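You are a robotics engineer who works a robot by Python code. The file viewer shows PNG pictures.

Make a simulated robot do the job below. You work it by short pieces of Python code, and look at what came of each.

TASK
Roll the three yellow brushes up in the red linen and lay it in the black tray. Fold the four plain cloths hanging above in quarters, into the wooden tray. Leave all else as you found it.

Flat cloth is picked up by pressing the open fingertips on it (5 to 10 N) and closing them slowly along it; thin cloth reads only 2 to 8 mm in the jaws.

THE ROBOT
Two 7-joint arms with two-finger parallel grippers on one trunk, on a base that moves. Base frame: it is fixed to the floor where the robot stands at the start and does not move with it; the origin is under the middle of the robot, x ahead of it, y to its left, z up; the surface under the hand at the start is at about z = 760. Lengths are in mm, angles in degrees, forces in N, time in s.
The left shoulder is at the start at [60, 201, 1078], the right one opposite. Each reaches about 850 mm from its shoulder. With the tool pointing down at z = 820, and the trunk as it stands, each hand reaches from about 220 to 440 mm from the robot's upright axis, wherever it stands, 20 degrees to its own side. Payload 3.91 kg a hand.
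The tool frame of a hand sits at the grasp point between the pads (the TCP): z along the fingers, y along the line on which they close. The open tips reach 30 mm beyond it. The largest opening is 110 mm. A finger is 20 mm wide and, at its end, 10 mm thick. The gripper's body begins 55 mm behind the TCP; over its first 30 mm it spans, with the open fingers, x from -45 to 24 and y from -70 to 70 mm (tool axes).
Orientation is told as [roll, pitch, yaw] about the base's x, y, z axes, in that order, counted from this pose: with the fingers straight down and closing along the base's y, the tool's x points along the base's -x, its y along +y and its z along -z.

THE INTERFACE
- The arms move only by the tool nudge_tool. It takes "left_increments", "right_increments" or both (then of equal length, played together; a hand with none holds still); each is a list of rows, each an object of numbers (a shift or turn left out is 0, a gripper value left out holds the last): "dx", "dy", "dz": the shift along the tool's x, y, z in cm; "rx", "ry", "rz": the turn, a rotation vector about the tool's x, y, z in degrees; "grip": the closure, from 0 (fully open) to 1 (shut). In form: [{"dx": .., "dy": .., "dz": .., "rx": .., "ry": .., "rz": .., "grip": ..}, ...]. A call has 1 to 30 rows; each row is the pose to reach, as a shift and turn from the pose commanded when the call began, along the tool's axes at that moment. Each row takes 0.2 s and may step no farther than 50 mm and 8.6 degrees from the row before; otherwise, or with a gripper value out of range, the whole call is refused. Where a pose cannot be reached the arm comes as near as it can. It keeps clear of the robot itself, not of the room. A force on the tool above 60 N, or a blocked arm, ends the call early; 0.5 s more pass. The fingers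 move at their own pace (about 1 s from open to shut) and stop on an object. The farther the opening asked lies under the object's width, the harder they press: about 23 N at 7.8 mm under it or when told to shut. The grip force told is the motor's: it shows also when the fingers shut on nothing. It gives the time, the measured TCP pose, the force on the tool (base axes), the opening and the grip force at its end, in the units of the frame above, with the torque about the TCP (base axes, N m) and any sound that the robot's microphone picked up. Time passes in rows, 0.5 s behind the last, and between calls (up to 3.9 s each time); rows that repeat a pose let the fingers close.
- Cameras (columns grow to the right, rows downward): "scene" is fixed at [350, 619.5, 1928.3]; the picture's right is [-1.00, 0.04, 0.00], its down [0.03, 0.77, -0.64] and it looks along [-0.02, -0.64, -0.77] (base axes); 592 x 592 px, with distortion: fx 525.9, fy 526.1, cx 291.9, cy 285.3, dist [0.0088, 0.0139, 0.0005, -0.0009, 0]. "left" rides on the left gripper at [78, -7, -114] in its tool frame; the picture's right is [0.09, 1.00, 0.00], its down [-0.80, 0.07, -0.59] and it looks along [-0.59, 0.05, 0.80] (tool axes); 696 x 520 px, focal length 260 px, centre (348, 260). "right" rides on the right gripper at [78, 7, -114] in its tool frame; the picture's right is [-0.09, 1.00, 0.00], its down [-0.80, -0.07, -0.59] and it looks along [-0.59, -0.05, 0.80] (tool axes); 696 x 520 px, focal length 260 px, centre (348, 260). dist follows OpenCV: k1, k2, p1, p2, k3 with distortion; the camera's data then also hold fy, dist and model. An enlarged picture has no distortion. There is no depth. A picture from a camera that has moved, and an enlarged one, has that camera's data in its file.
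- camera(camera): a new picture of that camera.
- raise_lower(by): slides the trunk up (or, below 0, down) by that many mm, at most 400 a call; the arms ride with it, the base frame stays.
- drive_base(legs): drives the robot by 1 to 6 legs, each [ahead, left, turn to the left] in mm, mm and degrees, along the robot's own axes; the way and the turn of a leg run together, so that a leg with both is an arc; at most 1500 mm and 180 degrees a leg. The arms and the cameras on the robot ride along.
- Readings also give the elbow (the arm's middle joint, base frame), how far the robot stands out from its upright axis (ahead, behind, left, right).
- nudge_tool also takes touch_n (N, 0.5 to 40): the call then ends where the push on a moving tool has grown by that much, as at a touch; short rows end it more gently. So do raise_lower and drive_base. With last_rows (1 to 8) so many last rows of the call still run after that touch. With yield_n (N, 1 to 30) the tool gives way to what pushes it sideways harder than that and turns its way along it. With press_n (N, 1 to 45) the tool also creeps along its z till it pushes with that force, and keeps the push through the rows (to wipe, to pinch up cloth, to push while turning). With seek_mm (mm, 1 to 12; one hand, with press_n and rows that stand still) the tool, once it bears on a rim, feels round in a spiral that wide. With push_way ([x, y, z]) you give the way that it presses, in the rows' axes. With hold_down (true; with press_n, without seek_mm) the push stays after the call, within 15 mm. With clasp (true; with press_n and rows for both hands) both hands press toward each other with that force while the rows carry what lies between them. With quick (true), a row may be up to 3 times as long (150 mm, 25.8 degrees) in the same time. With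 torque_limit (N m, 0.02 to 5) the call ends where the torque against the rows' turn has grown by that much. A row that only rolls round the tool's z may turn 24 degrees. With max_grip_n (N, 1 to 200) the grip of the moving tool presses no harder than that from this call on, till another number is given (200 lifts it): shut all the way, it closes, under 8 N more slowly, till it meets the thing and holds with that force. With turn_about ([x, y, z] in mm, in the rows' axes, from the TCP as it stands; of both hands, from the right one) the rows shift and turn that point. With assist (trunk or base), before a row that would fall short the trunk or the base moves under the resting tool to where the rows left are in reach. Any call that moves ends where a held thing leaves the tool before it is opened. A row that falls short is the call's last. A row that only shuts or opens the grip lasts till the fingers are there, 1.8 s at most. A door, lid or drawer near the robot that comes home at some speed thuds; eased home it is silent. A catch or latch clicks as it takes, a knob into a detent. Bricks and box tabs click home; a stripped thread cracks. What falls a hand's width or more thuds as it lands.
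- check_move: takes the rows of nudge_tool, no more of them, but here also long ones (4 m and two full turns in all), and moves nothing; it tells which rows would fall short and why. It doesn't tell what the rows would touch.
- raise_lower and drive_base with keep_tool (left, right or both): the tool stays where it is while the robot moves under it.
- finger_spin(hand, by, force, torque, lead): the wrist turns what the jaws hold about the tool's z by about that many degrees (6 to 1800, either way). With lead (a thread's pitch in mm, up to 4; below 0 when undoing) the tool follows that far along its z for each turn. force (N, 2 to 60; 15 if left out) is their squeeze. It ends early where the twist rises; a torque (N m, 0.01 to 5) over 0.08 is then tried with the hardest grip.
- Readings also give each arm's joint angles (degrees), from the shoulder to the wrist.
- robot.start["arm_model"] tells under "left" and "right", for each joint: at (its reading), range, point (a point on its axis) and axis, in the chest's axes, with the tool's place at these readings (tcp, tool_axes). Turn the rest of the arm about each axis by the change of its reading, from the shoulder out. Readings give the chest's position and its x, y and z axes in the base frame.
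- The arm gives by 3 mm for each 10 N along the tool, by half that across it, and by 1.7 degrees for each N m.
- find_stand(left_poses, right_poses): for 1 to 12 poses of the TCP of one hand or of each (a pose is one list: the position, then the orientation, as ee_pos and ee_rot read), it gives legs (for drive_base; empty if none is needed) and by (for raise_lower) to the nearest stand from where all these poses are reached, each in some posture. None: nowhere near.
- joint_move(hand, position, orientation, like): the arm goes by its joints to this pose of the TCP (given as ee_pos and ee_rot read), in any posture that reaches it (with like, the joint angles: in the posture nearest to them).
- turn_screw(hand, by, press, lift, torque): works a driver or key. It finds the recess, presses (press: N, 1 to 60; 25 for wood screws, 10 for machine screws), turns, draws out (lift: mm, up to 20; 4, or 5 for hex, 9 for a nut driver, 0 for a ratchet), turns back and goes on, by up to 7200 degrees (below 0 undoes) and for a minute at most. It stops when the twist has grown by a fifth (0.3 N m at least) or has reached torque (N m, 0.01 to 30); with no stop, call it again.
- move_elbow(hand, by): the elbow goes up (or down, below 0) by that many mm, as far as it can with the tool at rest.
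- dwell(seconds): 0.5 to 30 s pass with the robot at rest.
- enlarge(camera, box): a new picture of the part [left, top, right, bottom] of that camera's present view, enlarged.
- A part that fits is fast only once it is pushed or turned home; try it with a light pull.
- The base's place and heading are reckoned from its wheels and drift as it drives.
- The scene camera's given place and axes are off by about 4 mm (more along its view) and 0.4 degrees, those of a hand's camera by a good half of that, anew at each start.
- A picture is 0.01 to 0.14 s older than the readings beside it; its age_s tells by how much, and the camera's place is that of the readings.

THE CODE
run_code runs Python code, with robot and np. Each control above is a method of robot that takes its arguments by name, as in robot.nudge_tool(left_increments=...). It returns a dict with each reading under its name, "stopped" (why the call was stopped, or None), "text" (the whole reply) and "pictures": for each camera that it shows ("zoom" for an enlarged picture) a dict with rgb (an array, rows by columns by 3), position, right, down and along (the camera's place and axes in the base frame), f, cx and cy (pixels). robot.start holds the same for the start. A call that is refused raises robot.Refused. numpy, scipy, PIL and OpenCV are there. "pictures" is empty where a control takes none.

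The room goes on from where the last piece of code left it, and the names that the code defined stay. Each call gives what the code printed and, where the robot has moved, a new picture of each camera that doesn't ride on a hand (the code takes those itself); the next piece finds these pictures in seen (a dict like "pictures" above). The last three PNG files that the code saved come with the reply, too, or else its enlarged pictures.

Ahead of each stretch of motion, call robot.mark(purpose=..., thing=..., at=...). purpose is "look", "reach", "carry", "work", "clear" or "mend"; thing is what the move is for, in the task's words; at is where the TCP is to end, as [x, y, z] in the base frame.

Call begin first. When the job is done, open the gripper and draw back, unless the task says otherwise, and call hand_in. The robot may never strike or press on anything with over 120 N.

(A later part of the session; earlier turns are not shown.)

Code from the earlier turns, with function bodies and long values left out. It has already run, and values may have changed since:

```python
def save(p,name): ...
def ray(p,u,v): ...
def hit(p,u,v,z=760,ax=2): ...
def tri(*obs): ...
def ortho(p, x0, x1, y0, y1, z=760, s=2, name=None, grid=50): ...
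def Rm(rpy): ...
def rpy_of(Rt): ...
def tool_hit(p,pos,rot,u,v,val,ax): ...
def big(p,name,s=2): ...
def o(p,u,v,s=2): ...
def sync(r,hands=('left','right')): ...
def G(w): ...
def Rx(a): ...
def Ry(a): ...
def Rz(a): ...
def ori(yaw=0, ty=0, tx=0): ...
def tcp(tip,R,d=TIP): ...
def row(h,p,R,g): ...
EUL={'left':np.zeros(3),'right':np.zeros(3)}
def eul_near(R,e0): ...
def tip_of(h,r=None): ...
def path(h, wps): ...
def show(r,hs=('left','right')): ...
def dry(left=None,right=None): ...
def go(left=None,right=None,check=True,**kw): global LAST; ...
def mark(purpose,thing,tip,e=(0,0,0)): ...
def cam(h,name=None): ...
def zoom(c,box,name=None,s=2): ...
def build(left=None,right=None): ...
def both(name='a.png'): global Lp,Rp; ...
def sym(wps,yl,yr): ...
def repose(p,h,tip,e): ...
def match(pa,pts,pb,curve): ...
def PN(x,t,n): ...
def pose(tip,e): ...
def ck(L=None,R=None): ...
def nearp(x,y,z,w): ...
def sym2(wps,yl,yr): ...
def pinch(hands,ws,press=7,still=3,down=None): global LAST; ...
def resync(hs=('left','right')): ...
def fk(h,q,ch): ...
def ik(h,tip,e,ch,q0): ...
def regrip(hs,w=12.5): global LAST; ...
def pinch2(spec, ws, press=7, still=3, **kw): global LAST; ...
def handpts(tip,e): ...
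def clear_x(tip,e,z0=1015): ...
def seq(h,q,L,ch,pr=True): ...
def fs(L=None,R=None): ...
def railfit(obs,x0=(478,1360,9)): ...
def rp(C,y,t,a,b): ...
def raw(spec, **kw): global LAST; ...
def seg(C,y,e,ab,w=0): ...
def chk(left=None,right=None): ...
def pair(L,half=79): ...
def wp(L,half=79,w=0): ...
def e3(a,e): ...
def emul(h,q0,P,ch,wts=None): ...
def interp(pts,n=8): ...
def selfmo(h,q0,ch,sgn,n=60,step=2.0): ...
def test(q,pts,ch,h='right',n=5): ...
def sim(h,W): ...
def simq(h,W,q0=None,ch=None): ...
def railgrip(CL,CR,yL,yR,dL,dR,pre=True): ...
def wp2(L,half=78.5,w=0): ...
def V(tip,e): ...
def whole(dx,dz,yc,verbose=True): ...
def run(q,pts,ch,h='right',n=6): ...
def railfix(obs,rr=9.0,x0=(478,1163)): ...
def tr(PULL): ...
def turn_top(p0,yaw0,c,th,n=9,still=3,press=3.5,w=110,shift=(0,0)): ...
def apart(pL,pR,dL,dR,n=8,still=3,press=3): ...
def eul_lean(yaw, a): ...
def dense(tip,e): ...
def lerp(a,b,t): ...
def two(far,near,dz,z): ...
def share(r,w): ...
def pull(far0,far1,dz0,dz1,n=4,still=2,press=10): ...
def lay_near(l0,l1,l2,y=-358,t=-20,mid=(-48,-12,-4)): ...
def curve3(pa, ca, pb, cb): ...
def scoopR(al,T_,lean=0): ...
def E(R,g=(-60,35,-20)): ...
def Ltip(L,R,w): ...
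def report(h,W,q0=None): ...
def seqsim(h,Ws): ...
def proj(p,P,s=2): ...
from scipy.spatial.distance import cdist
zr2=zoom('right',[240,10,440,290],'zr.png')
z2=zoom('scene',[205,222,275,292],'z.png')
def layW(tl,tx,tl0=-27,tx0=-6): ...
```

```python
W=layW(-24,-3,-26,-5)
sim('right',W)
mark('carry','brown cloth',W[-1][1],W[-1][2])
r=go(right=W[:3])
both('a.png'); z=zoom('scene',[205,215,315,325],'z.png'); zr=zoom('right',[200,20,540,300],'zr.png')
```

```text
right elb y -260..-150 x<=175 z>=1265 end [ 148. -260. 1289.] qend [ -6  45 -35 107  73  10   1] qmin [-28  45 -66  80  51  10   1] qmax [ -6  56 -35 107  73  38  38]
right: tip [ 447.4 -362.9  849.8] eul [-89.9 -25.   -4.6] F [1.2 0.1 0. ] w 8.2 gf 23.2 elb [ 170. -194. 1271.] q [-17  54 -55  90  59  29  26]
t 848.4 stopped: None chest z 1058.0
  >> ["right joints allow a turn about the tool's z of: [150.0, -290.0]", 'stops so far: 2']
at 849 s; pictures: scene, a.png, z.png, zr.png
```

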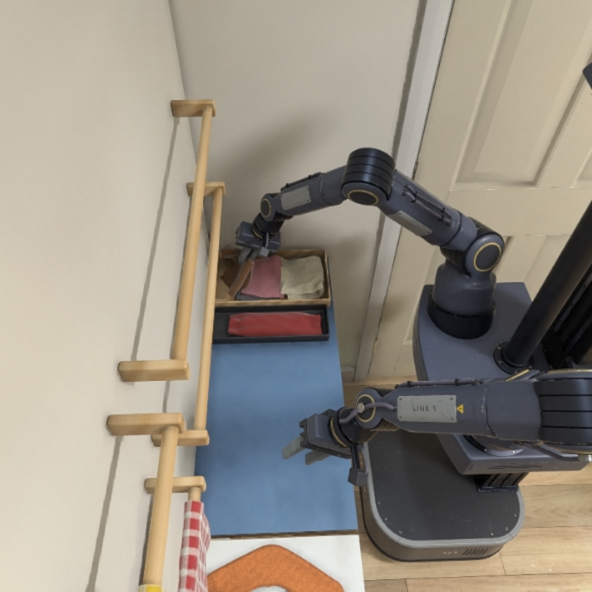

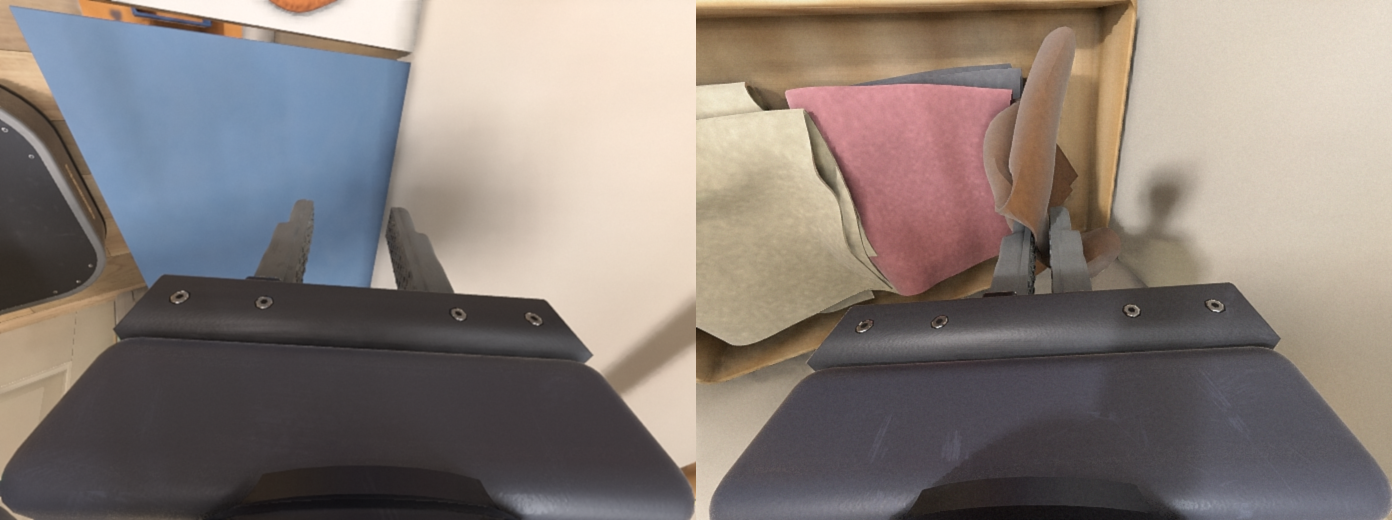

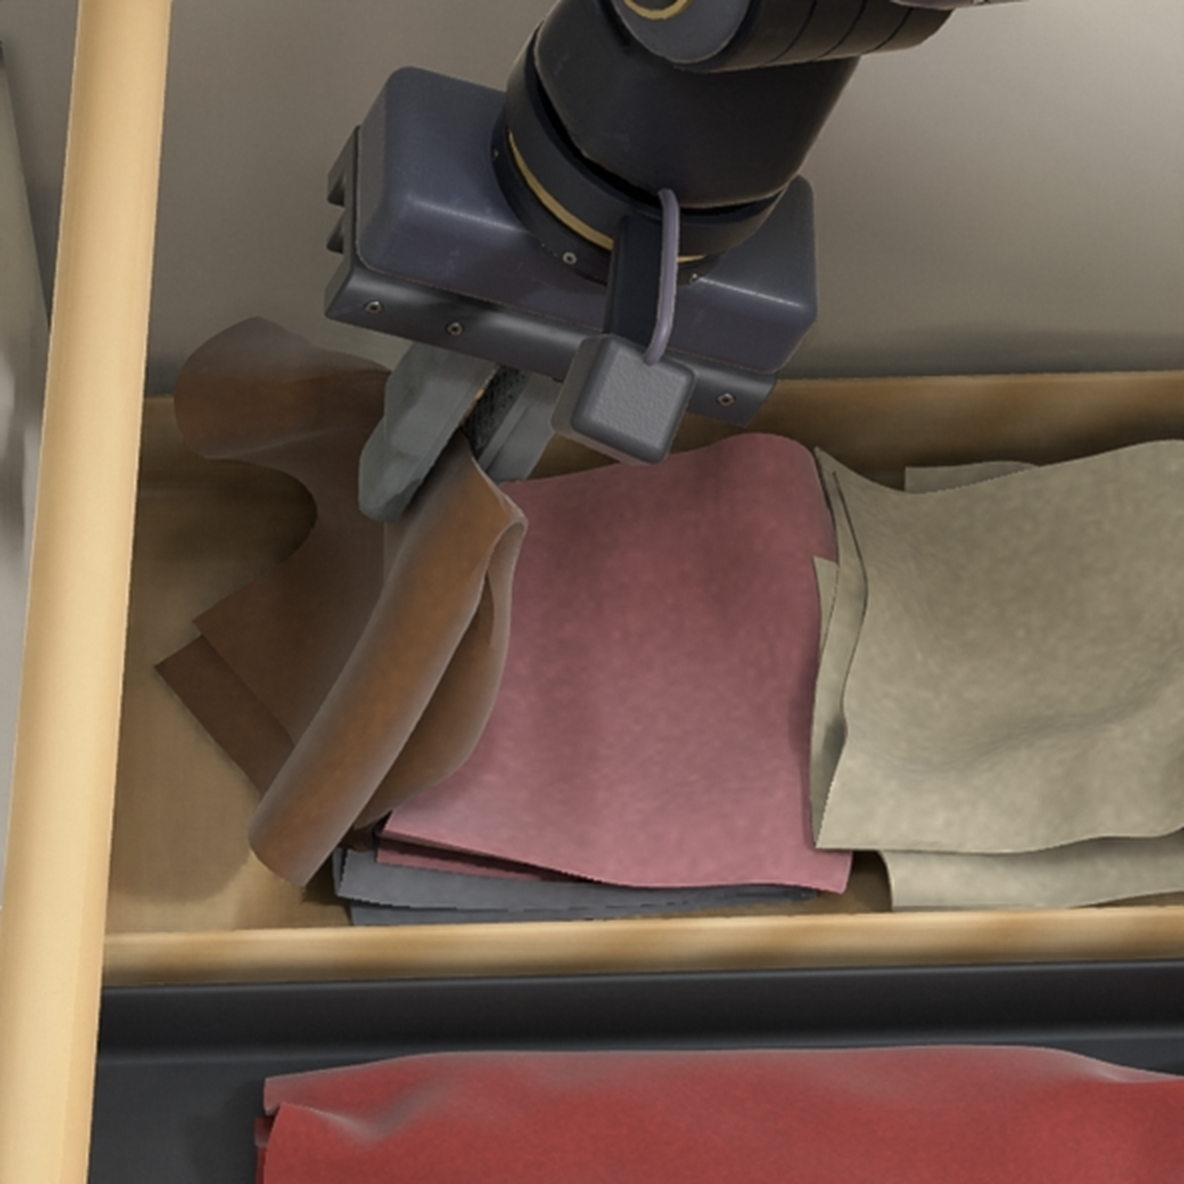

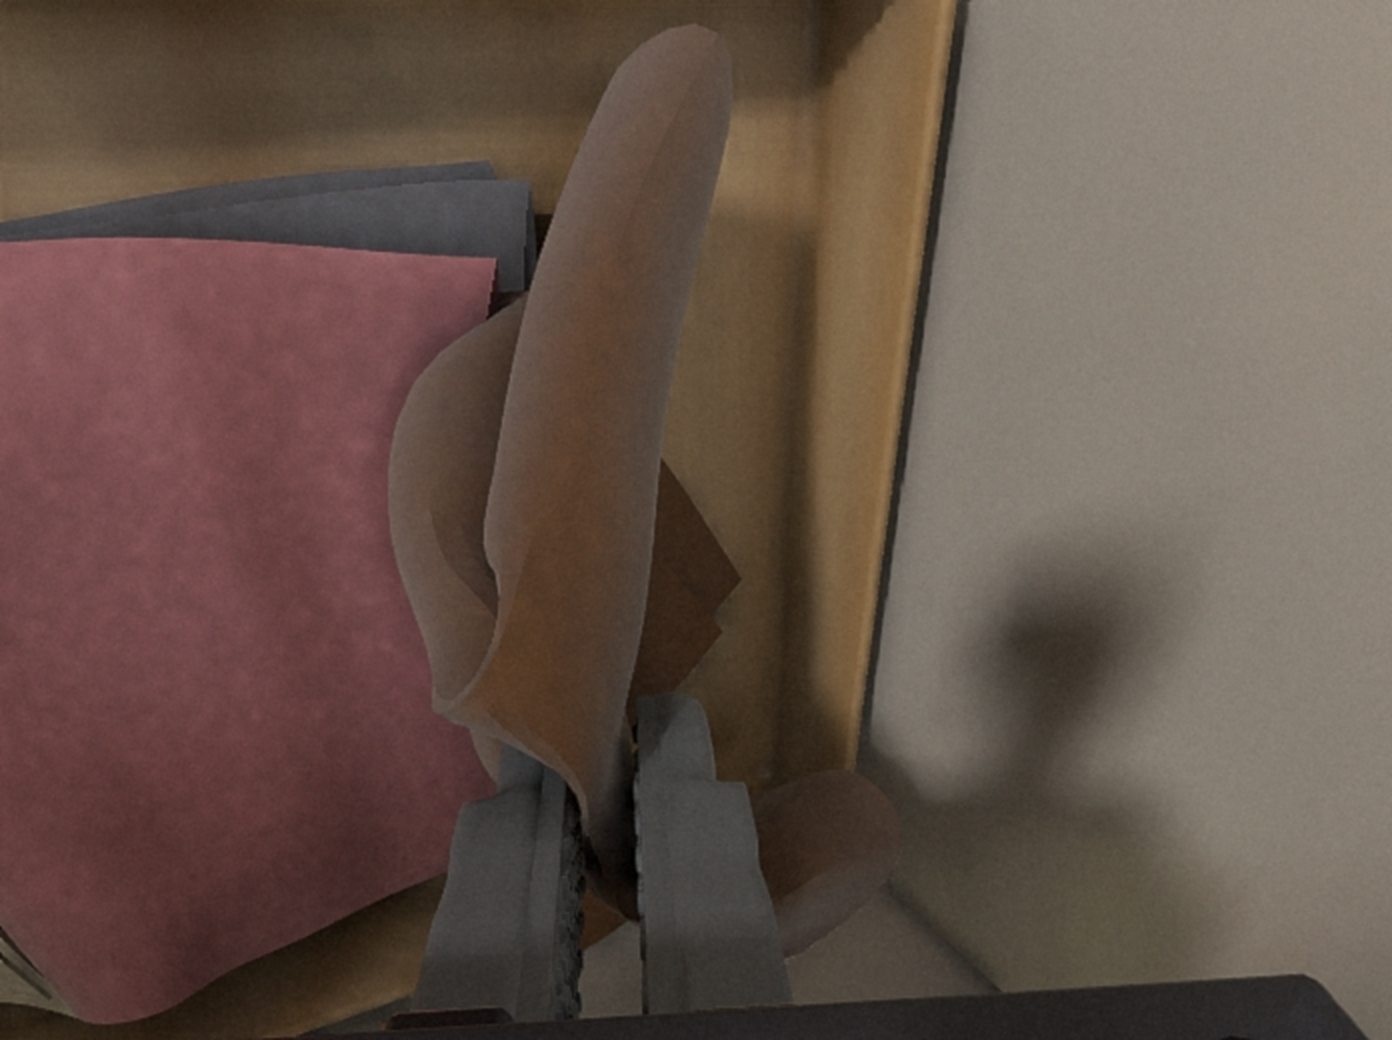

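```python
Wa=[(4,(458,-370,890),(-90,-25,-9),0),(5,(452,-400,912),(-90,-24,-18),0)]
Wb=[(3,(447,-401,884),(-90,-24,-18),0),(4,(428,-383,852),(-90,-24,-15),0),(4,(403,-360,825),(-90,-24,-11),0),(4,(382,-344,806),(-90,-24,-8),0),(3,(368,-337,797),(-90,-24,-6),0)]
report('right',Wa+Wb)
mark('mend','brown cloth',Wa[-1][1],Wa[-1][2])
r=go(right=Wa)
both('a.png'); z=zoom('scene',[205,205,315,315],'z.png'); zr=zoom('right',[200,20,540,300],'zr.png')
```

```text
[ 450 -363  859  -90  -25   -5    0] elb [ 170 -189 1272] wr [ 350 -345 1071] q [-18  55 -57  89  58  30  28] hand ymin -424 xmax 477
[ 454 -365  870  -90  -25   -6    0] elb [ 168 -181 1274] wr [ 354 -342 1082] q [-20  55 -59  88  57  31  30] hand ymin -424 xmax 481
[ 457 -367  881  -90  -25   -8    0] elb [ 166 -174 1275] wr [ 357 -339 1093] q [-22  55 -61  87  55  32  32] hand ymin -425 xmax 484
[ 458 -370  890  -90  -25   -9    0] elb [ 165 -167 1276] wr [ 359 -337 1100] q [-23  55 -63  87  54  32  33] hand ymin -426 xmax 485
[ 458 -375  896  -90  -25  -11    0] elb [ 164 -161 1277] wr [ 359 -335 1106] q [-24  56 -65  87  53  32  34] hand ymin -429 xmax 485
[ 457 -382  902  -90  -25  -13    0] elb [ 163 -155 1276] wr [ 359 -334 1110] q [-25  56 -67  87  52  32  35] hand ymin -433 xmax 484
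[ 455 -390  907  -90  -24  -16    0] elb [ 163 -150 1274] wr [ 358 -333 1114] q [-26  57 -68  87  51  31  35] hand ymin -438 xmax 483
[ 454 -397  911  -90  -24  -17    0] elb [ 163 -147 1273] wr [ 358 -333 1116] q [-26  57 -69  87  50  31  35] hand ymin -442 xmax 482
[ 452 -400  912  -90  -24  -18    0] elb [ 163 -146 1273] wr [ 356 -334 1116] q [-27  57 -70  87  49  31  35] hand ymin -444 xmax 481
[ 451 -401  907  -90  -24  -18    0] elb [ 164 -147 1272] wr [ 355 -334 1111] q [-26  57 -69  88  50  30  35] hand ymin -444 xmax 479
[ 449 -401  895  -90  -24  -18    0] elb [ 167 -151 1269] wr [ 354 -335 1099] q [-25  58 -68  89  51  28  33] hand ymin -445 xmax 478
[ 447 -401  884  -90  -24  -18    0] elb [ 170 -154 1267] wr [ 351 -335 1088] q [-24  58 -66  89  52  26  32] hand ymin -445 xmax 476
[ 444 -399  876  -90  -24  -18    0] elb [ 171 -157 1267] wr [ 348 -334 1080] q [-24  58 -64  90  53  25  31] hand ymin -443 xmax 473
[ 439 -395  867  -90  -24  -17    0] elb [ 171 -161 1268] wr [ 343 -332 1073] q [-23  57 -63  92  54  23  30] hand ymin -440 xmax 468
[ 434 -389  859  -90  -24  -16    0] elb [ 169 -165 1270] wr [ 338 -330 1066] q [-23  57 -61  93  55  22  29] hand ymin -435 xmax 462
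[ 428 -383  852  -90  -24  -15    0] elb [ 168 -170 1273] wr [ 332 -327 1059] q [-22  56 -59  95  56  20  27] hand ymin -431 xmax 457
[ 422 -377  845  -90  -24  -14    0] elb [ 167 -176 1275] wr [ 327 -325 1053] q [-21  55 -57  96  57  19  26] hand ymin -427 xmax 451
[ 416 -371  838  -90  -24  -13    0] elb [ 165 -183 1278] wr [ 320 -323 1047] q [-20  54 -55  98  58  17  24] hand ymin -422 xmax 445
[ 409 -365  831  -90  -24  -12    0] elb [ 163 -190 1281] wr [ 314 -321 1041] q [-19  53 -52  99  59  16  22] hand ymin -417 xmax 438
[ 403 -360  825  -90  -24  -11    0] elb [ 161 -199 1284] wr [ 307 -319 1036] q [-18  52 -50 101  60  14  20] hand ymin -413 xmax 432
[ 397 -355  820  -90  -24  -10    0] elb [ 159 -208 1286] wr [ 302 -317 1031] q [-16  51 -47 102  61  12  18] hand ymin -410 xmax 426
[ 392 -351  815  -90  -24   -9    0] elb [ 157 -217 1287] wr [ 297 -316 1026] q [-15  50 -44 103  62  11  16] hand ymin -406 xmax 421
[ 387 -347  810  -90  -24   -9    0] elb [ 155 -227 1289] wr [ 291 -315 1022] q [-13  48 -41 104  63   9  14] hand ymin -403 xmax 416
[ 382 -344  806  -90  -24   -8    0] elb [ 153 -237 1290] wr [ 286 -314 1019] q [-11  47 -39 105  64   7  13] hand ymin -401 xmax 411
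[ 376 -341  802  -90  -24   -7    0] elb [ 150 -250 1291] wr [ 281 -314 1015] q [ -8  46 -35 106  64   5  11] hand ymin -399 xmax 405
[ 371 -338  799  -90  -24   -6    0] elb [ 146 -263 1291] wr [ 276 -314 1012] q [ -6  45 -32 107  65   4   9] hand ymin -397 xmax 400
[ 368 -337  797  -90  -24   -6    0] elb [ 144 -271 1292] wr [ 272 -315 1011] q [ -4  44 -29 108  65   3   8] hand ymin -397 xmax 397
right: tip [ 452.7 -400.8  911.3] eul [-89.6 -23.9 -18. ] F [ 1.4  0.2 -0.3] w 8.5 gf 23.2 elb [ 161. -148. 1275.] q [-26  57 -69  88  48  30  35]
t 851.1 stopped: None chest z 1058.0
  >> ["right joints allow a turn about the tool's z of: [150.0, -280.0]", 'stops so far: 2']
at 852 s; pictures: scene, a.png, z.png, zr.png
```

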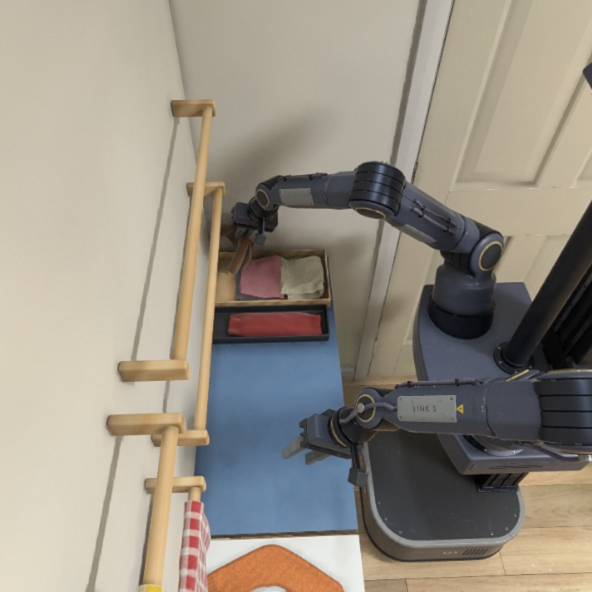

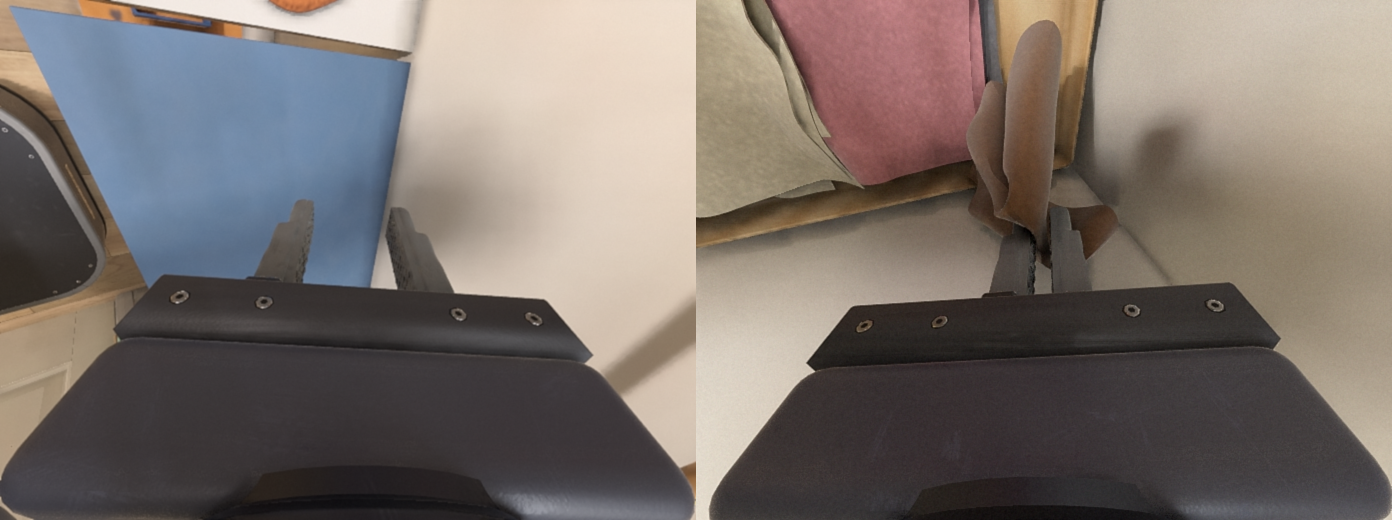

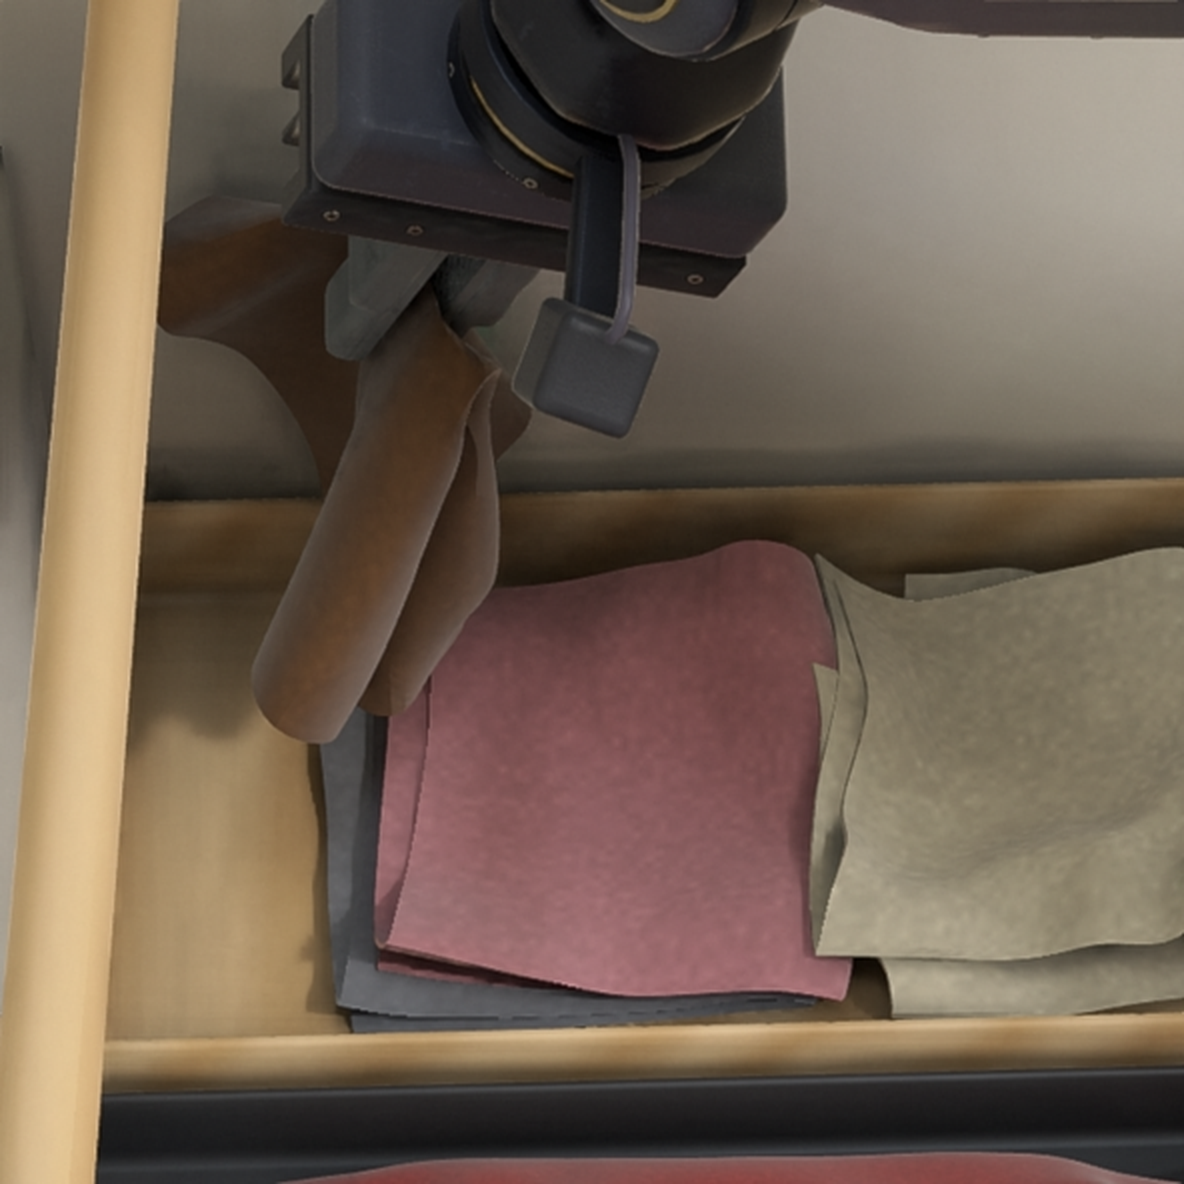

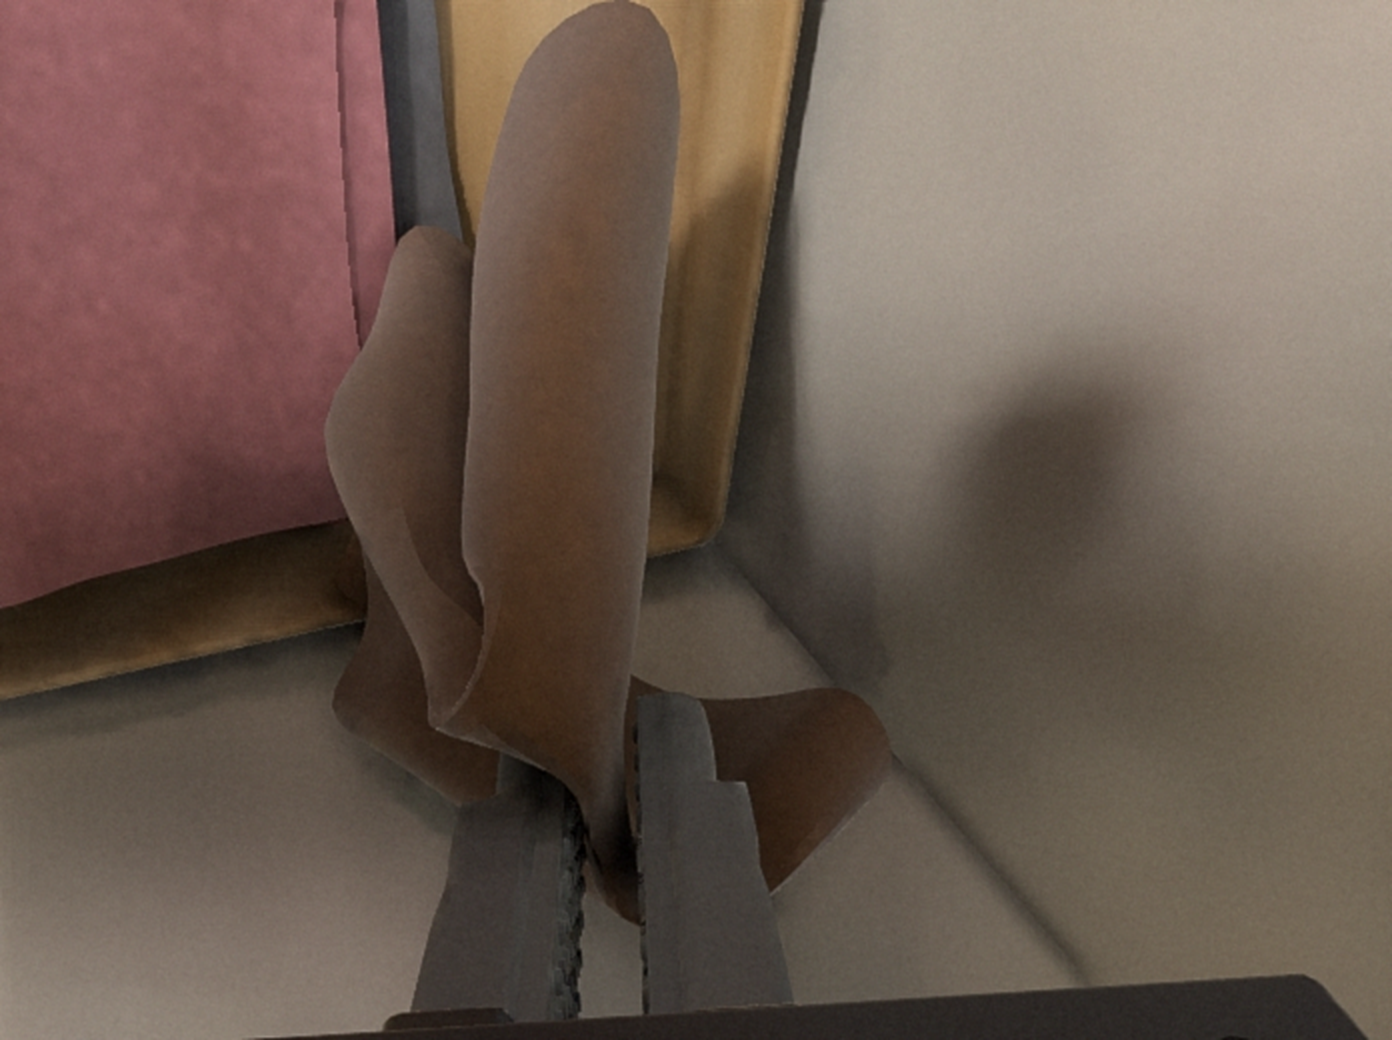

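```python
Wb=[(3,(450,-400,884),(-90,-24,-17),0),(4,(430,-383,852),(-90,-24,-14),0),(4,(404,-360,826),(-90,-24,-10),0)]
mark('carry','brown cloth',(368,-337,797),(-90,-24,-6))
r=go(right=Wb)
both('a.png'); z=zoom('scene',[205,215,315,325],'z.png'); zr=zoom('right',[200,20,540,300],'zr.png')
```

```text
right: tip [ 404.6 -361.5  826. ] eul [-89.9 -23.9 -10. ] F [ 1.1  0.1 -0.1] w 8.5 gf 23.4 elb [ 159. -201. 1284.] q [-18  51 -50 100  60  16  20]
t 854.3 stopped: None chest z 1057.5
  >> ["right joints allow a turn about the tool's z of: [160.0, -300.0]", 'stops so far: 2']
at 854 s; pictures: scene, a.png, z.png, zr.png
```

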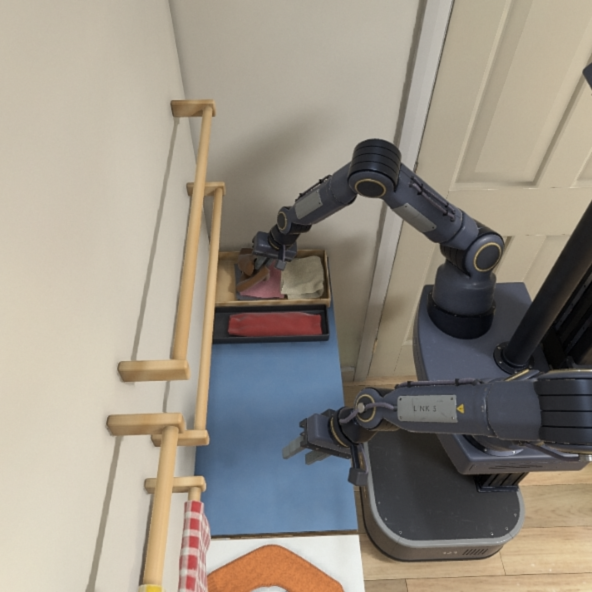

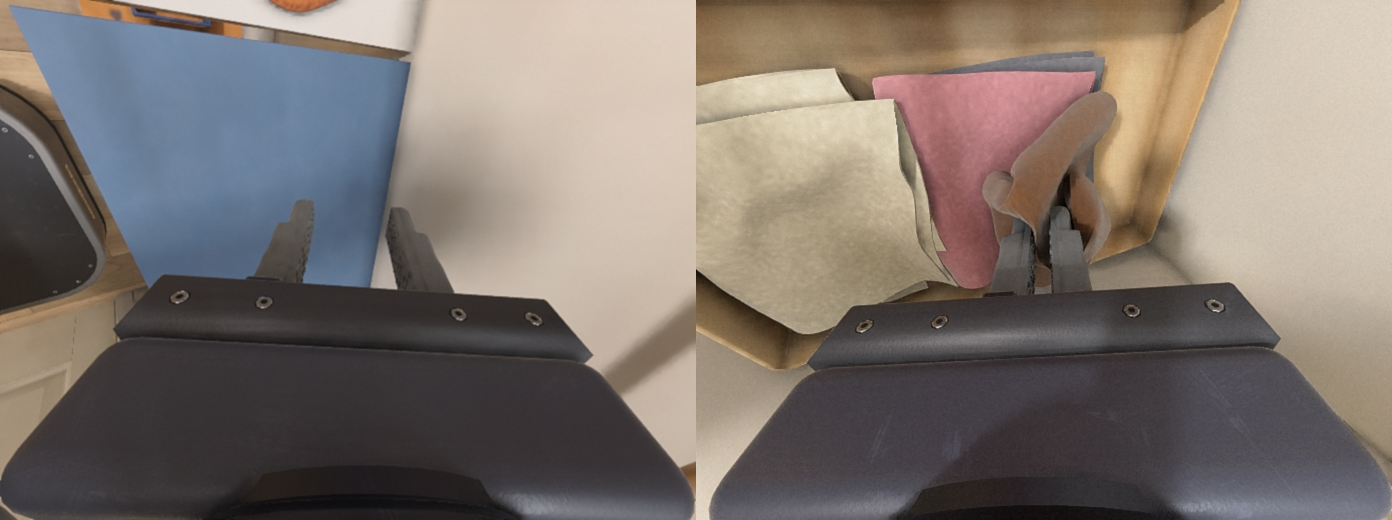

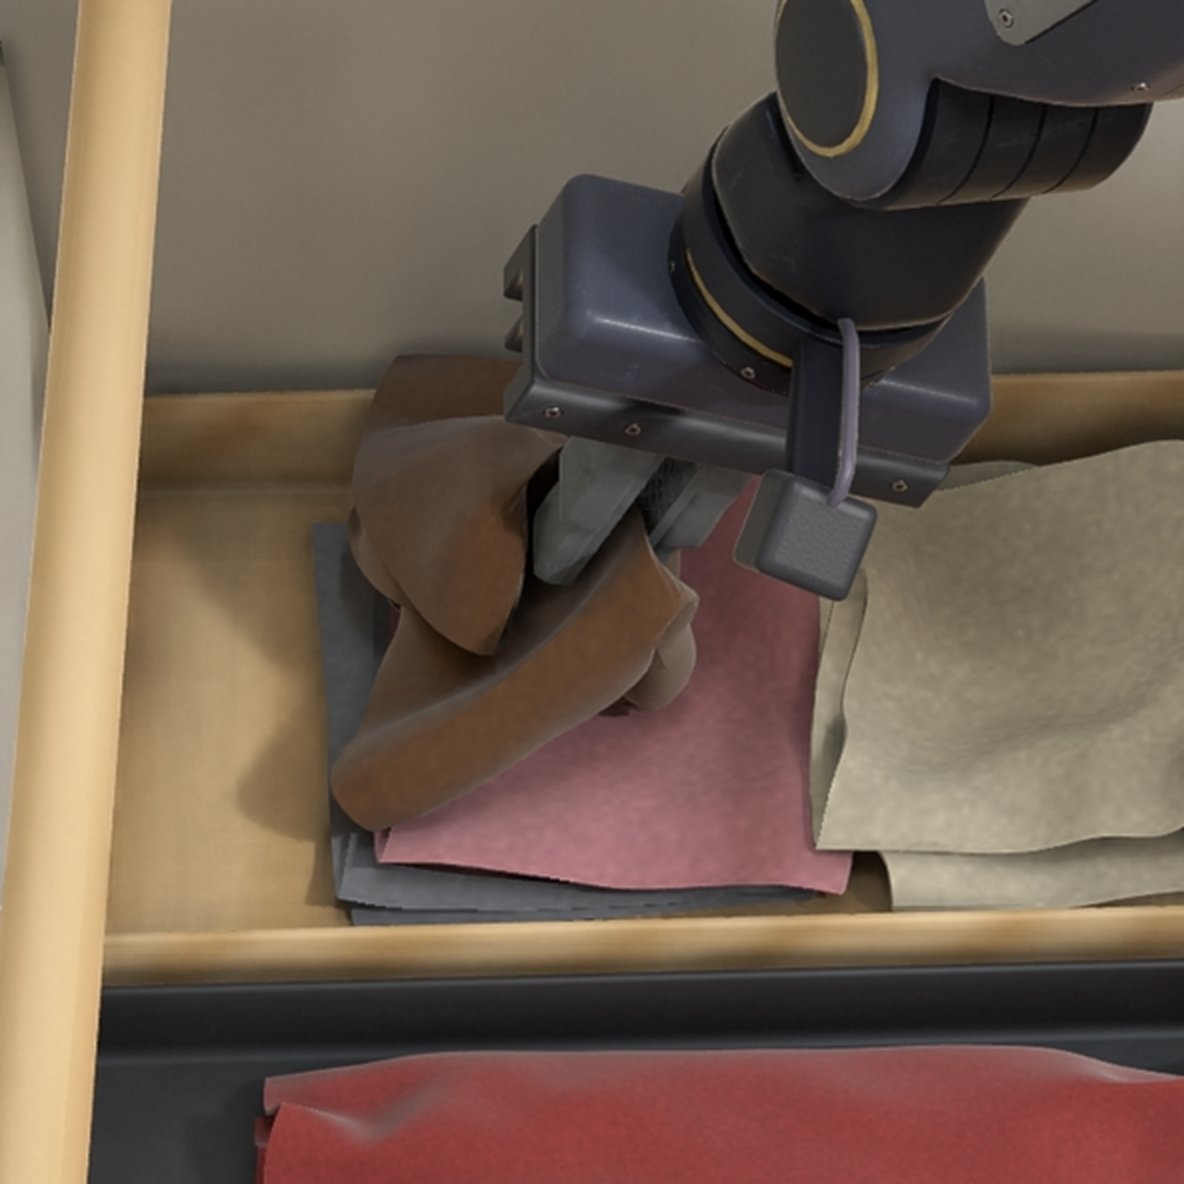

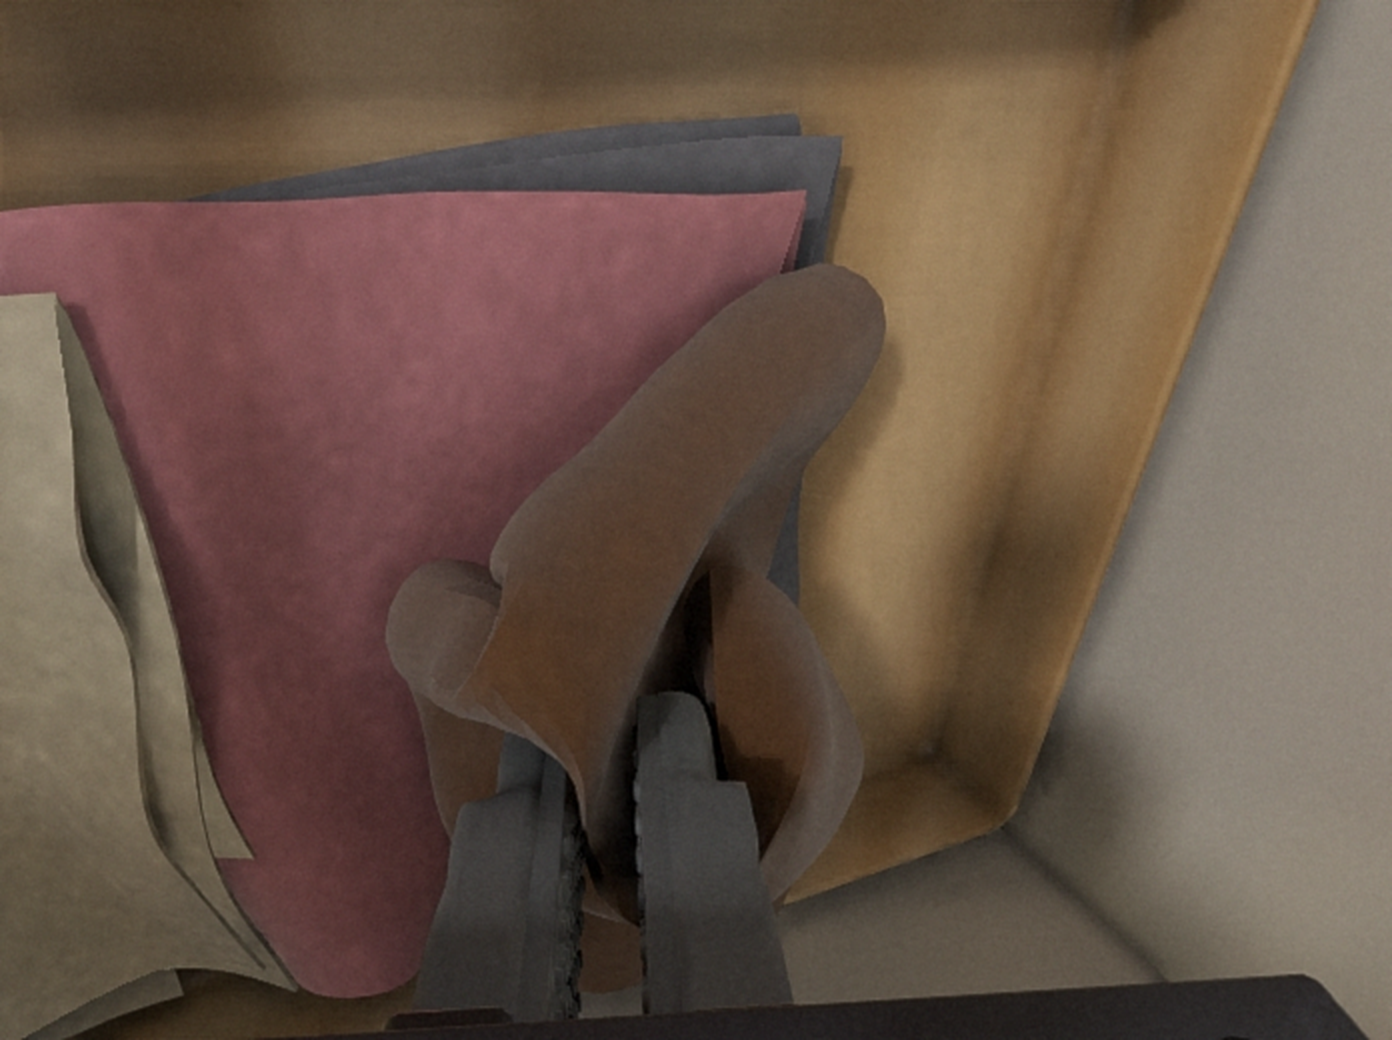

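```python
Wc=[(5,(425,-362,905),(-88,-22,-8),0),(4,(415,-325,940),(-68,-18,-7),0),(9,(385,-160,945),(5,-14,-2),0),(12,(405,25,925),(90,-24,0),0)]
report('right',Wc)
P=path('right',Wc); PL=np.r_[tip_of('left'),EUL['left']]
print(min(round(cdist(dense(PL[:3],PL[3:6]),dense(v[:3],v[3:6])).min()) for v in P)); print(dry(right=Wc))
```

```text
[ 409 -361  839  -90  -24  -10    0] elb [ 158 -190 1286] wr [ 314 -324 1051] q [-20  52 -53  99  58  19  23] hand ymin -416 xmax 438
[ 414 -361  856  -90  -24   -9    0] elb [ 155 -179 1288] wr [ 320 -326 1068] q [-22  52 -57  97  56  23  26] hand ymin -417 xmax 444
[ 420 -362  874  -89  -23   -9    0] elb [ 151 -170 1291] wr [ 327 -329 1088] q [-25  52 -61  95  54  28  30] hand ymin -418 xmax 451
[ 423 -362  891  -89  -23   -8    0] elb [ 148 -164 1294] wr [ 333 -330 1106] q [-26  52 -64  94  51  32  32] hand ymin -419 xmax 456
[ 425 -362  905  -88  -22   -8    0] elb [ 144 -160 1296] wr [ 337 -332 1121] q [-27  52 -66  92  49  35  34] hand ymin -420 xmax 459
[ 424 -358  917  -86  -21   -8    0] elb [ 140 -156 1300] wr [ 339 -329 1134] q [-29  51 -68  91  47  38  34] hand ymin -417 xmax 461
[ 421 -349  927  -81  -20   -8    0] elb [ 133 -149 1305] wr [ 341 -321 1146] q [-31  51 -69  91  44  40  33] hand ymin -409 xmax 464
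[ 418 -337  936  -74  -19   -7    0] elb [ 126 -143 1309] wr [ 342 -309 1157] q [-33  50 -69  91  41  42  30] hand ymin -398 xmax 465
[ 415 -325  940  -68  -18   -7    0] elb [ 121 -139 1313] wr [ 342 -298 1162] q [-35  50 -69  91  39  43  27] hand ymin -386 xmax 466
[ 412 -312  941  -62  -17   -7    0] elb [ 115 -136 1317] wr [ 342 -286 1164] q [-36  49 -69  92  36  43  23] hand ymin -376 xmax 465
[ 408 -296  942  -54  -17   -6    0] elb [ 108 -132 1321] wr [ 340 -272 1166] q [-38  49 -68  92  34  43  19] hand ymin -365 xmax 462
[ 403 -278  943  -46  -16   -5    0] elb [ 101 -129 1326] wr [ 338 -256 1168] q [-40  48 -66  93  32  43  14] hand ymin -351 xmax 458
[ 399 -258  944  -38  -16   -5    0] elb [  94 -126 1330] wr [ 336 -239 1169] q [-42  47 -65  94  29  43  10] hand ymin -334 xmax 451
[ 395 -238  944  -29  -15   -4    0] elb [  87 -124 1334] wr [ 334 -222 1170] q [-44  47 -63  95  27  43   5] hand ymin -314 xmax 443
[ 391 -217  944  -20  -15   -3    0] elb [  80 -122 1337] wr [ 332 -204 1171] q [-45  46 -61  95  25  43   0] hand ymin -293 xmax 439
[ 388 -197  945  -11  -14   -3    0] elb [  75 -120 1340] wr [ 330 -186 1172] q [-46  46 -59  96  23  43  -4] hand ymin -270 xmax 436
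[ 386 -178  945   -3  -14   -2    0] elb [  71 -118 1342] wr [ 329 -168 1173] q [-47  45 -57  96  21  43  -9] hand ymin -246 xmax 432
[ 385 -160  945    5  -14   -2    0] elb [  69 -116 1342] wr [ 328 -152 1173] q [-48  45 -55  95  19  43 -13] hand ymin -229 xmax 432
[ 385 -143  945   13  -14   -2    0] elb [  67 -114 1343] wr [ 328 -136 1172] q [-49  46 -53  95  17  43 -17] hand ymin -213 xmax 434
[ 386 -124  944   21  -15   -1    0] elb [  66 -111 1342] wr [ 327 -118 1171] q [-49  46 -51  95  15  42 -22] hand ymin -195 xmax 435
[ 387 -105  942   30  -15   -1    0] elb [  66 -108 1342] wr [ 325 -100 1169] q [-50  46 -48  94  13  41 -27] hand ymin -179 xmax 436
[389 -86 941  39 -16  -1   0] elb [  65 -104 1340] wr [ 324  -82 1166] q [-50  47 -46  94  11  40 -32] hand ymin -171 xmax 441
[391 -67 939  48 -17  -1   0] elb [  66  -99 1339] wr [ 321  -64 1163] q [-51  48 -44  93   9  39 -36] hand ymin -161 xmax 444
[393 -48 936  56 -18  -1   0] elb [  67  -94 1336] wr [ 319  -46 1159] q [-51  48 -42  92   7  38 -41] hand ymin -150 xmax 445
[395 -31 934  64 -19   0   0] elb [  67  -89 1333] wr [ 317  -30 1156] q [-52  49 -40  91   5  37 -45] hand ymin -136 xmax 444
[397 -15 932  71 -21   0   0] elb [  68  -83 1330] wr [ 315  -14 1152] q [-52  51 -38  91   3  36 -49] hand ymin -123 xmax 443
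[400  -1 930  78 -22   0   0] elb [  69  -78 1327] wr [ 313   -1 1148] q [-53  52 -37  90   1  35 -52] hand ymin -109 xmax 440
[402  10 928  83 -23   0   0] elb [  70  -73 1325] wr [ 311   10 1145] q [-53  53 -36  89  -1  34 -55] hand ymin -97 xmax 438
[403  19 926  87 -23   0   0] elb [  71  -69 1322] wr [ 310   19 1142] q [-53  53 -35  88  -2  33 -57] hand ymin -86 xmax 435
[405  25 925  90 -24   0   0] elb [  71  -65 1320] wr [ 309   25 1140] q [-53  54 -35  88  -3  33 -58] hand ymin -79 xmax 434
77
Traceback (most recent call last):
  File "code9", line 44, in dry
    P,rows=build(left,right); t=robot.check_move(**rows)['text']; print('check:',t); return 'every row' in t
           ~~~~~^^^^^^^^^^^^
  File "code12", line 8, in build
    raise err
  File "code12", line 6, in build
    try: return _build(f(left),f(right))
                ~~~~~~^^^^^^^^^^^^^^^^^^
  File "code9", line 35, in build
    if ms>50 or mr>8.6 or n>30: raise ValueError(f'{h} step {ms:.1f} mm {mr:.1f} deg n={n}')
                                ^^^^^^^^^^^^^^^^^^^^^^^^^^^^^^^^^^^^^^^^^^^^^^^^^^^^^^^^^^^^
ValueError: right step 10.3 mm 4.4 deg n=60
at 854 s; pictures: none, as the robot has not moved
```

```python
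Wc1=[(6,(425,-362,908),(-88,-22,-8),0),(4,(415,-325,942),(-70,-18,-7),0),(5,(398,-250,945),(-35,-15,-4),0)]
Wc2=[(6,(386,-150,945),(8,-14,-2),0),(13,(405,25,925),(90,-24,0),0)]
mark('mend','brown cloth',(405,25,925),(90,-24,0))
r=go(right=Wc1); assert not r['stopped']
r=go(right=Wc2)
both('a.png'); z=zoom('scene',[205,225,335,335],'z0.png'); z=zoom('scene',[205,320,315,430],'z.png')
```

```text
right: tip [ 397.8 -250.3  944.8] eul [-34.8 -14.7  -4.2] F [ 1.1 -0.3 -0.2] w 8.2 gf 22.8 elb [  90. -128. 1333.] q [-42  46 -64  94  28  44   9]
t 857.8 stopped: None chest z 1058.0
  >> ["right joints allow a turn about the tool's z of: [190.0, -230.0]", 'stops so far: 2']
right: tip [404.1  24.8 923.2] eul [ 90.  -24.1  -0. ] F [1.1 0.  0. ] w 2.4 gf 9.8 elb [  71.  -68. 1322.] q [-53  53 -34  89  -5  32 -57]
t 862.4 stopped: None chest z 1057.8
  >> ["right joints allow a turn about the tool's z of: [280.0, -150.0]", 'stops so far: 2']
at 863 s; pictures: scene, a.png, z0.png, z.png
```

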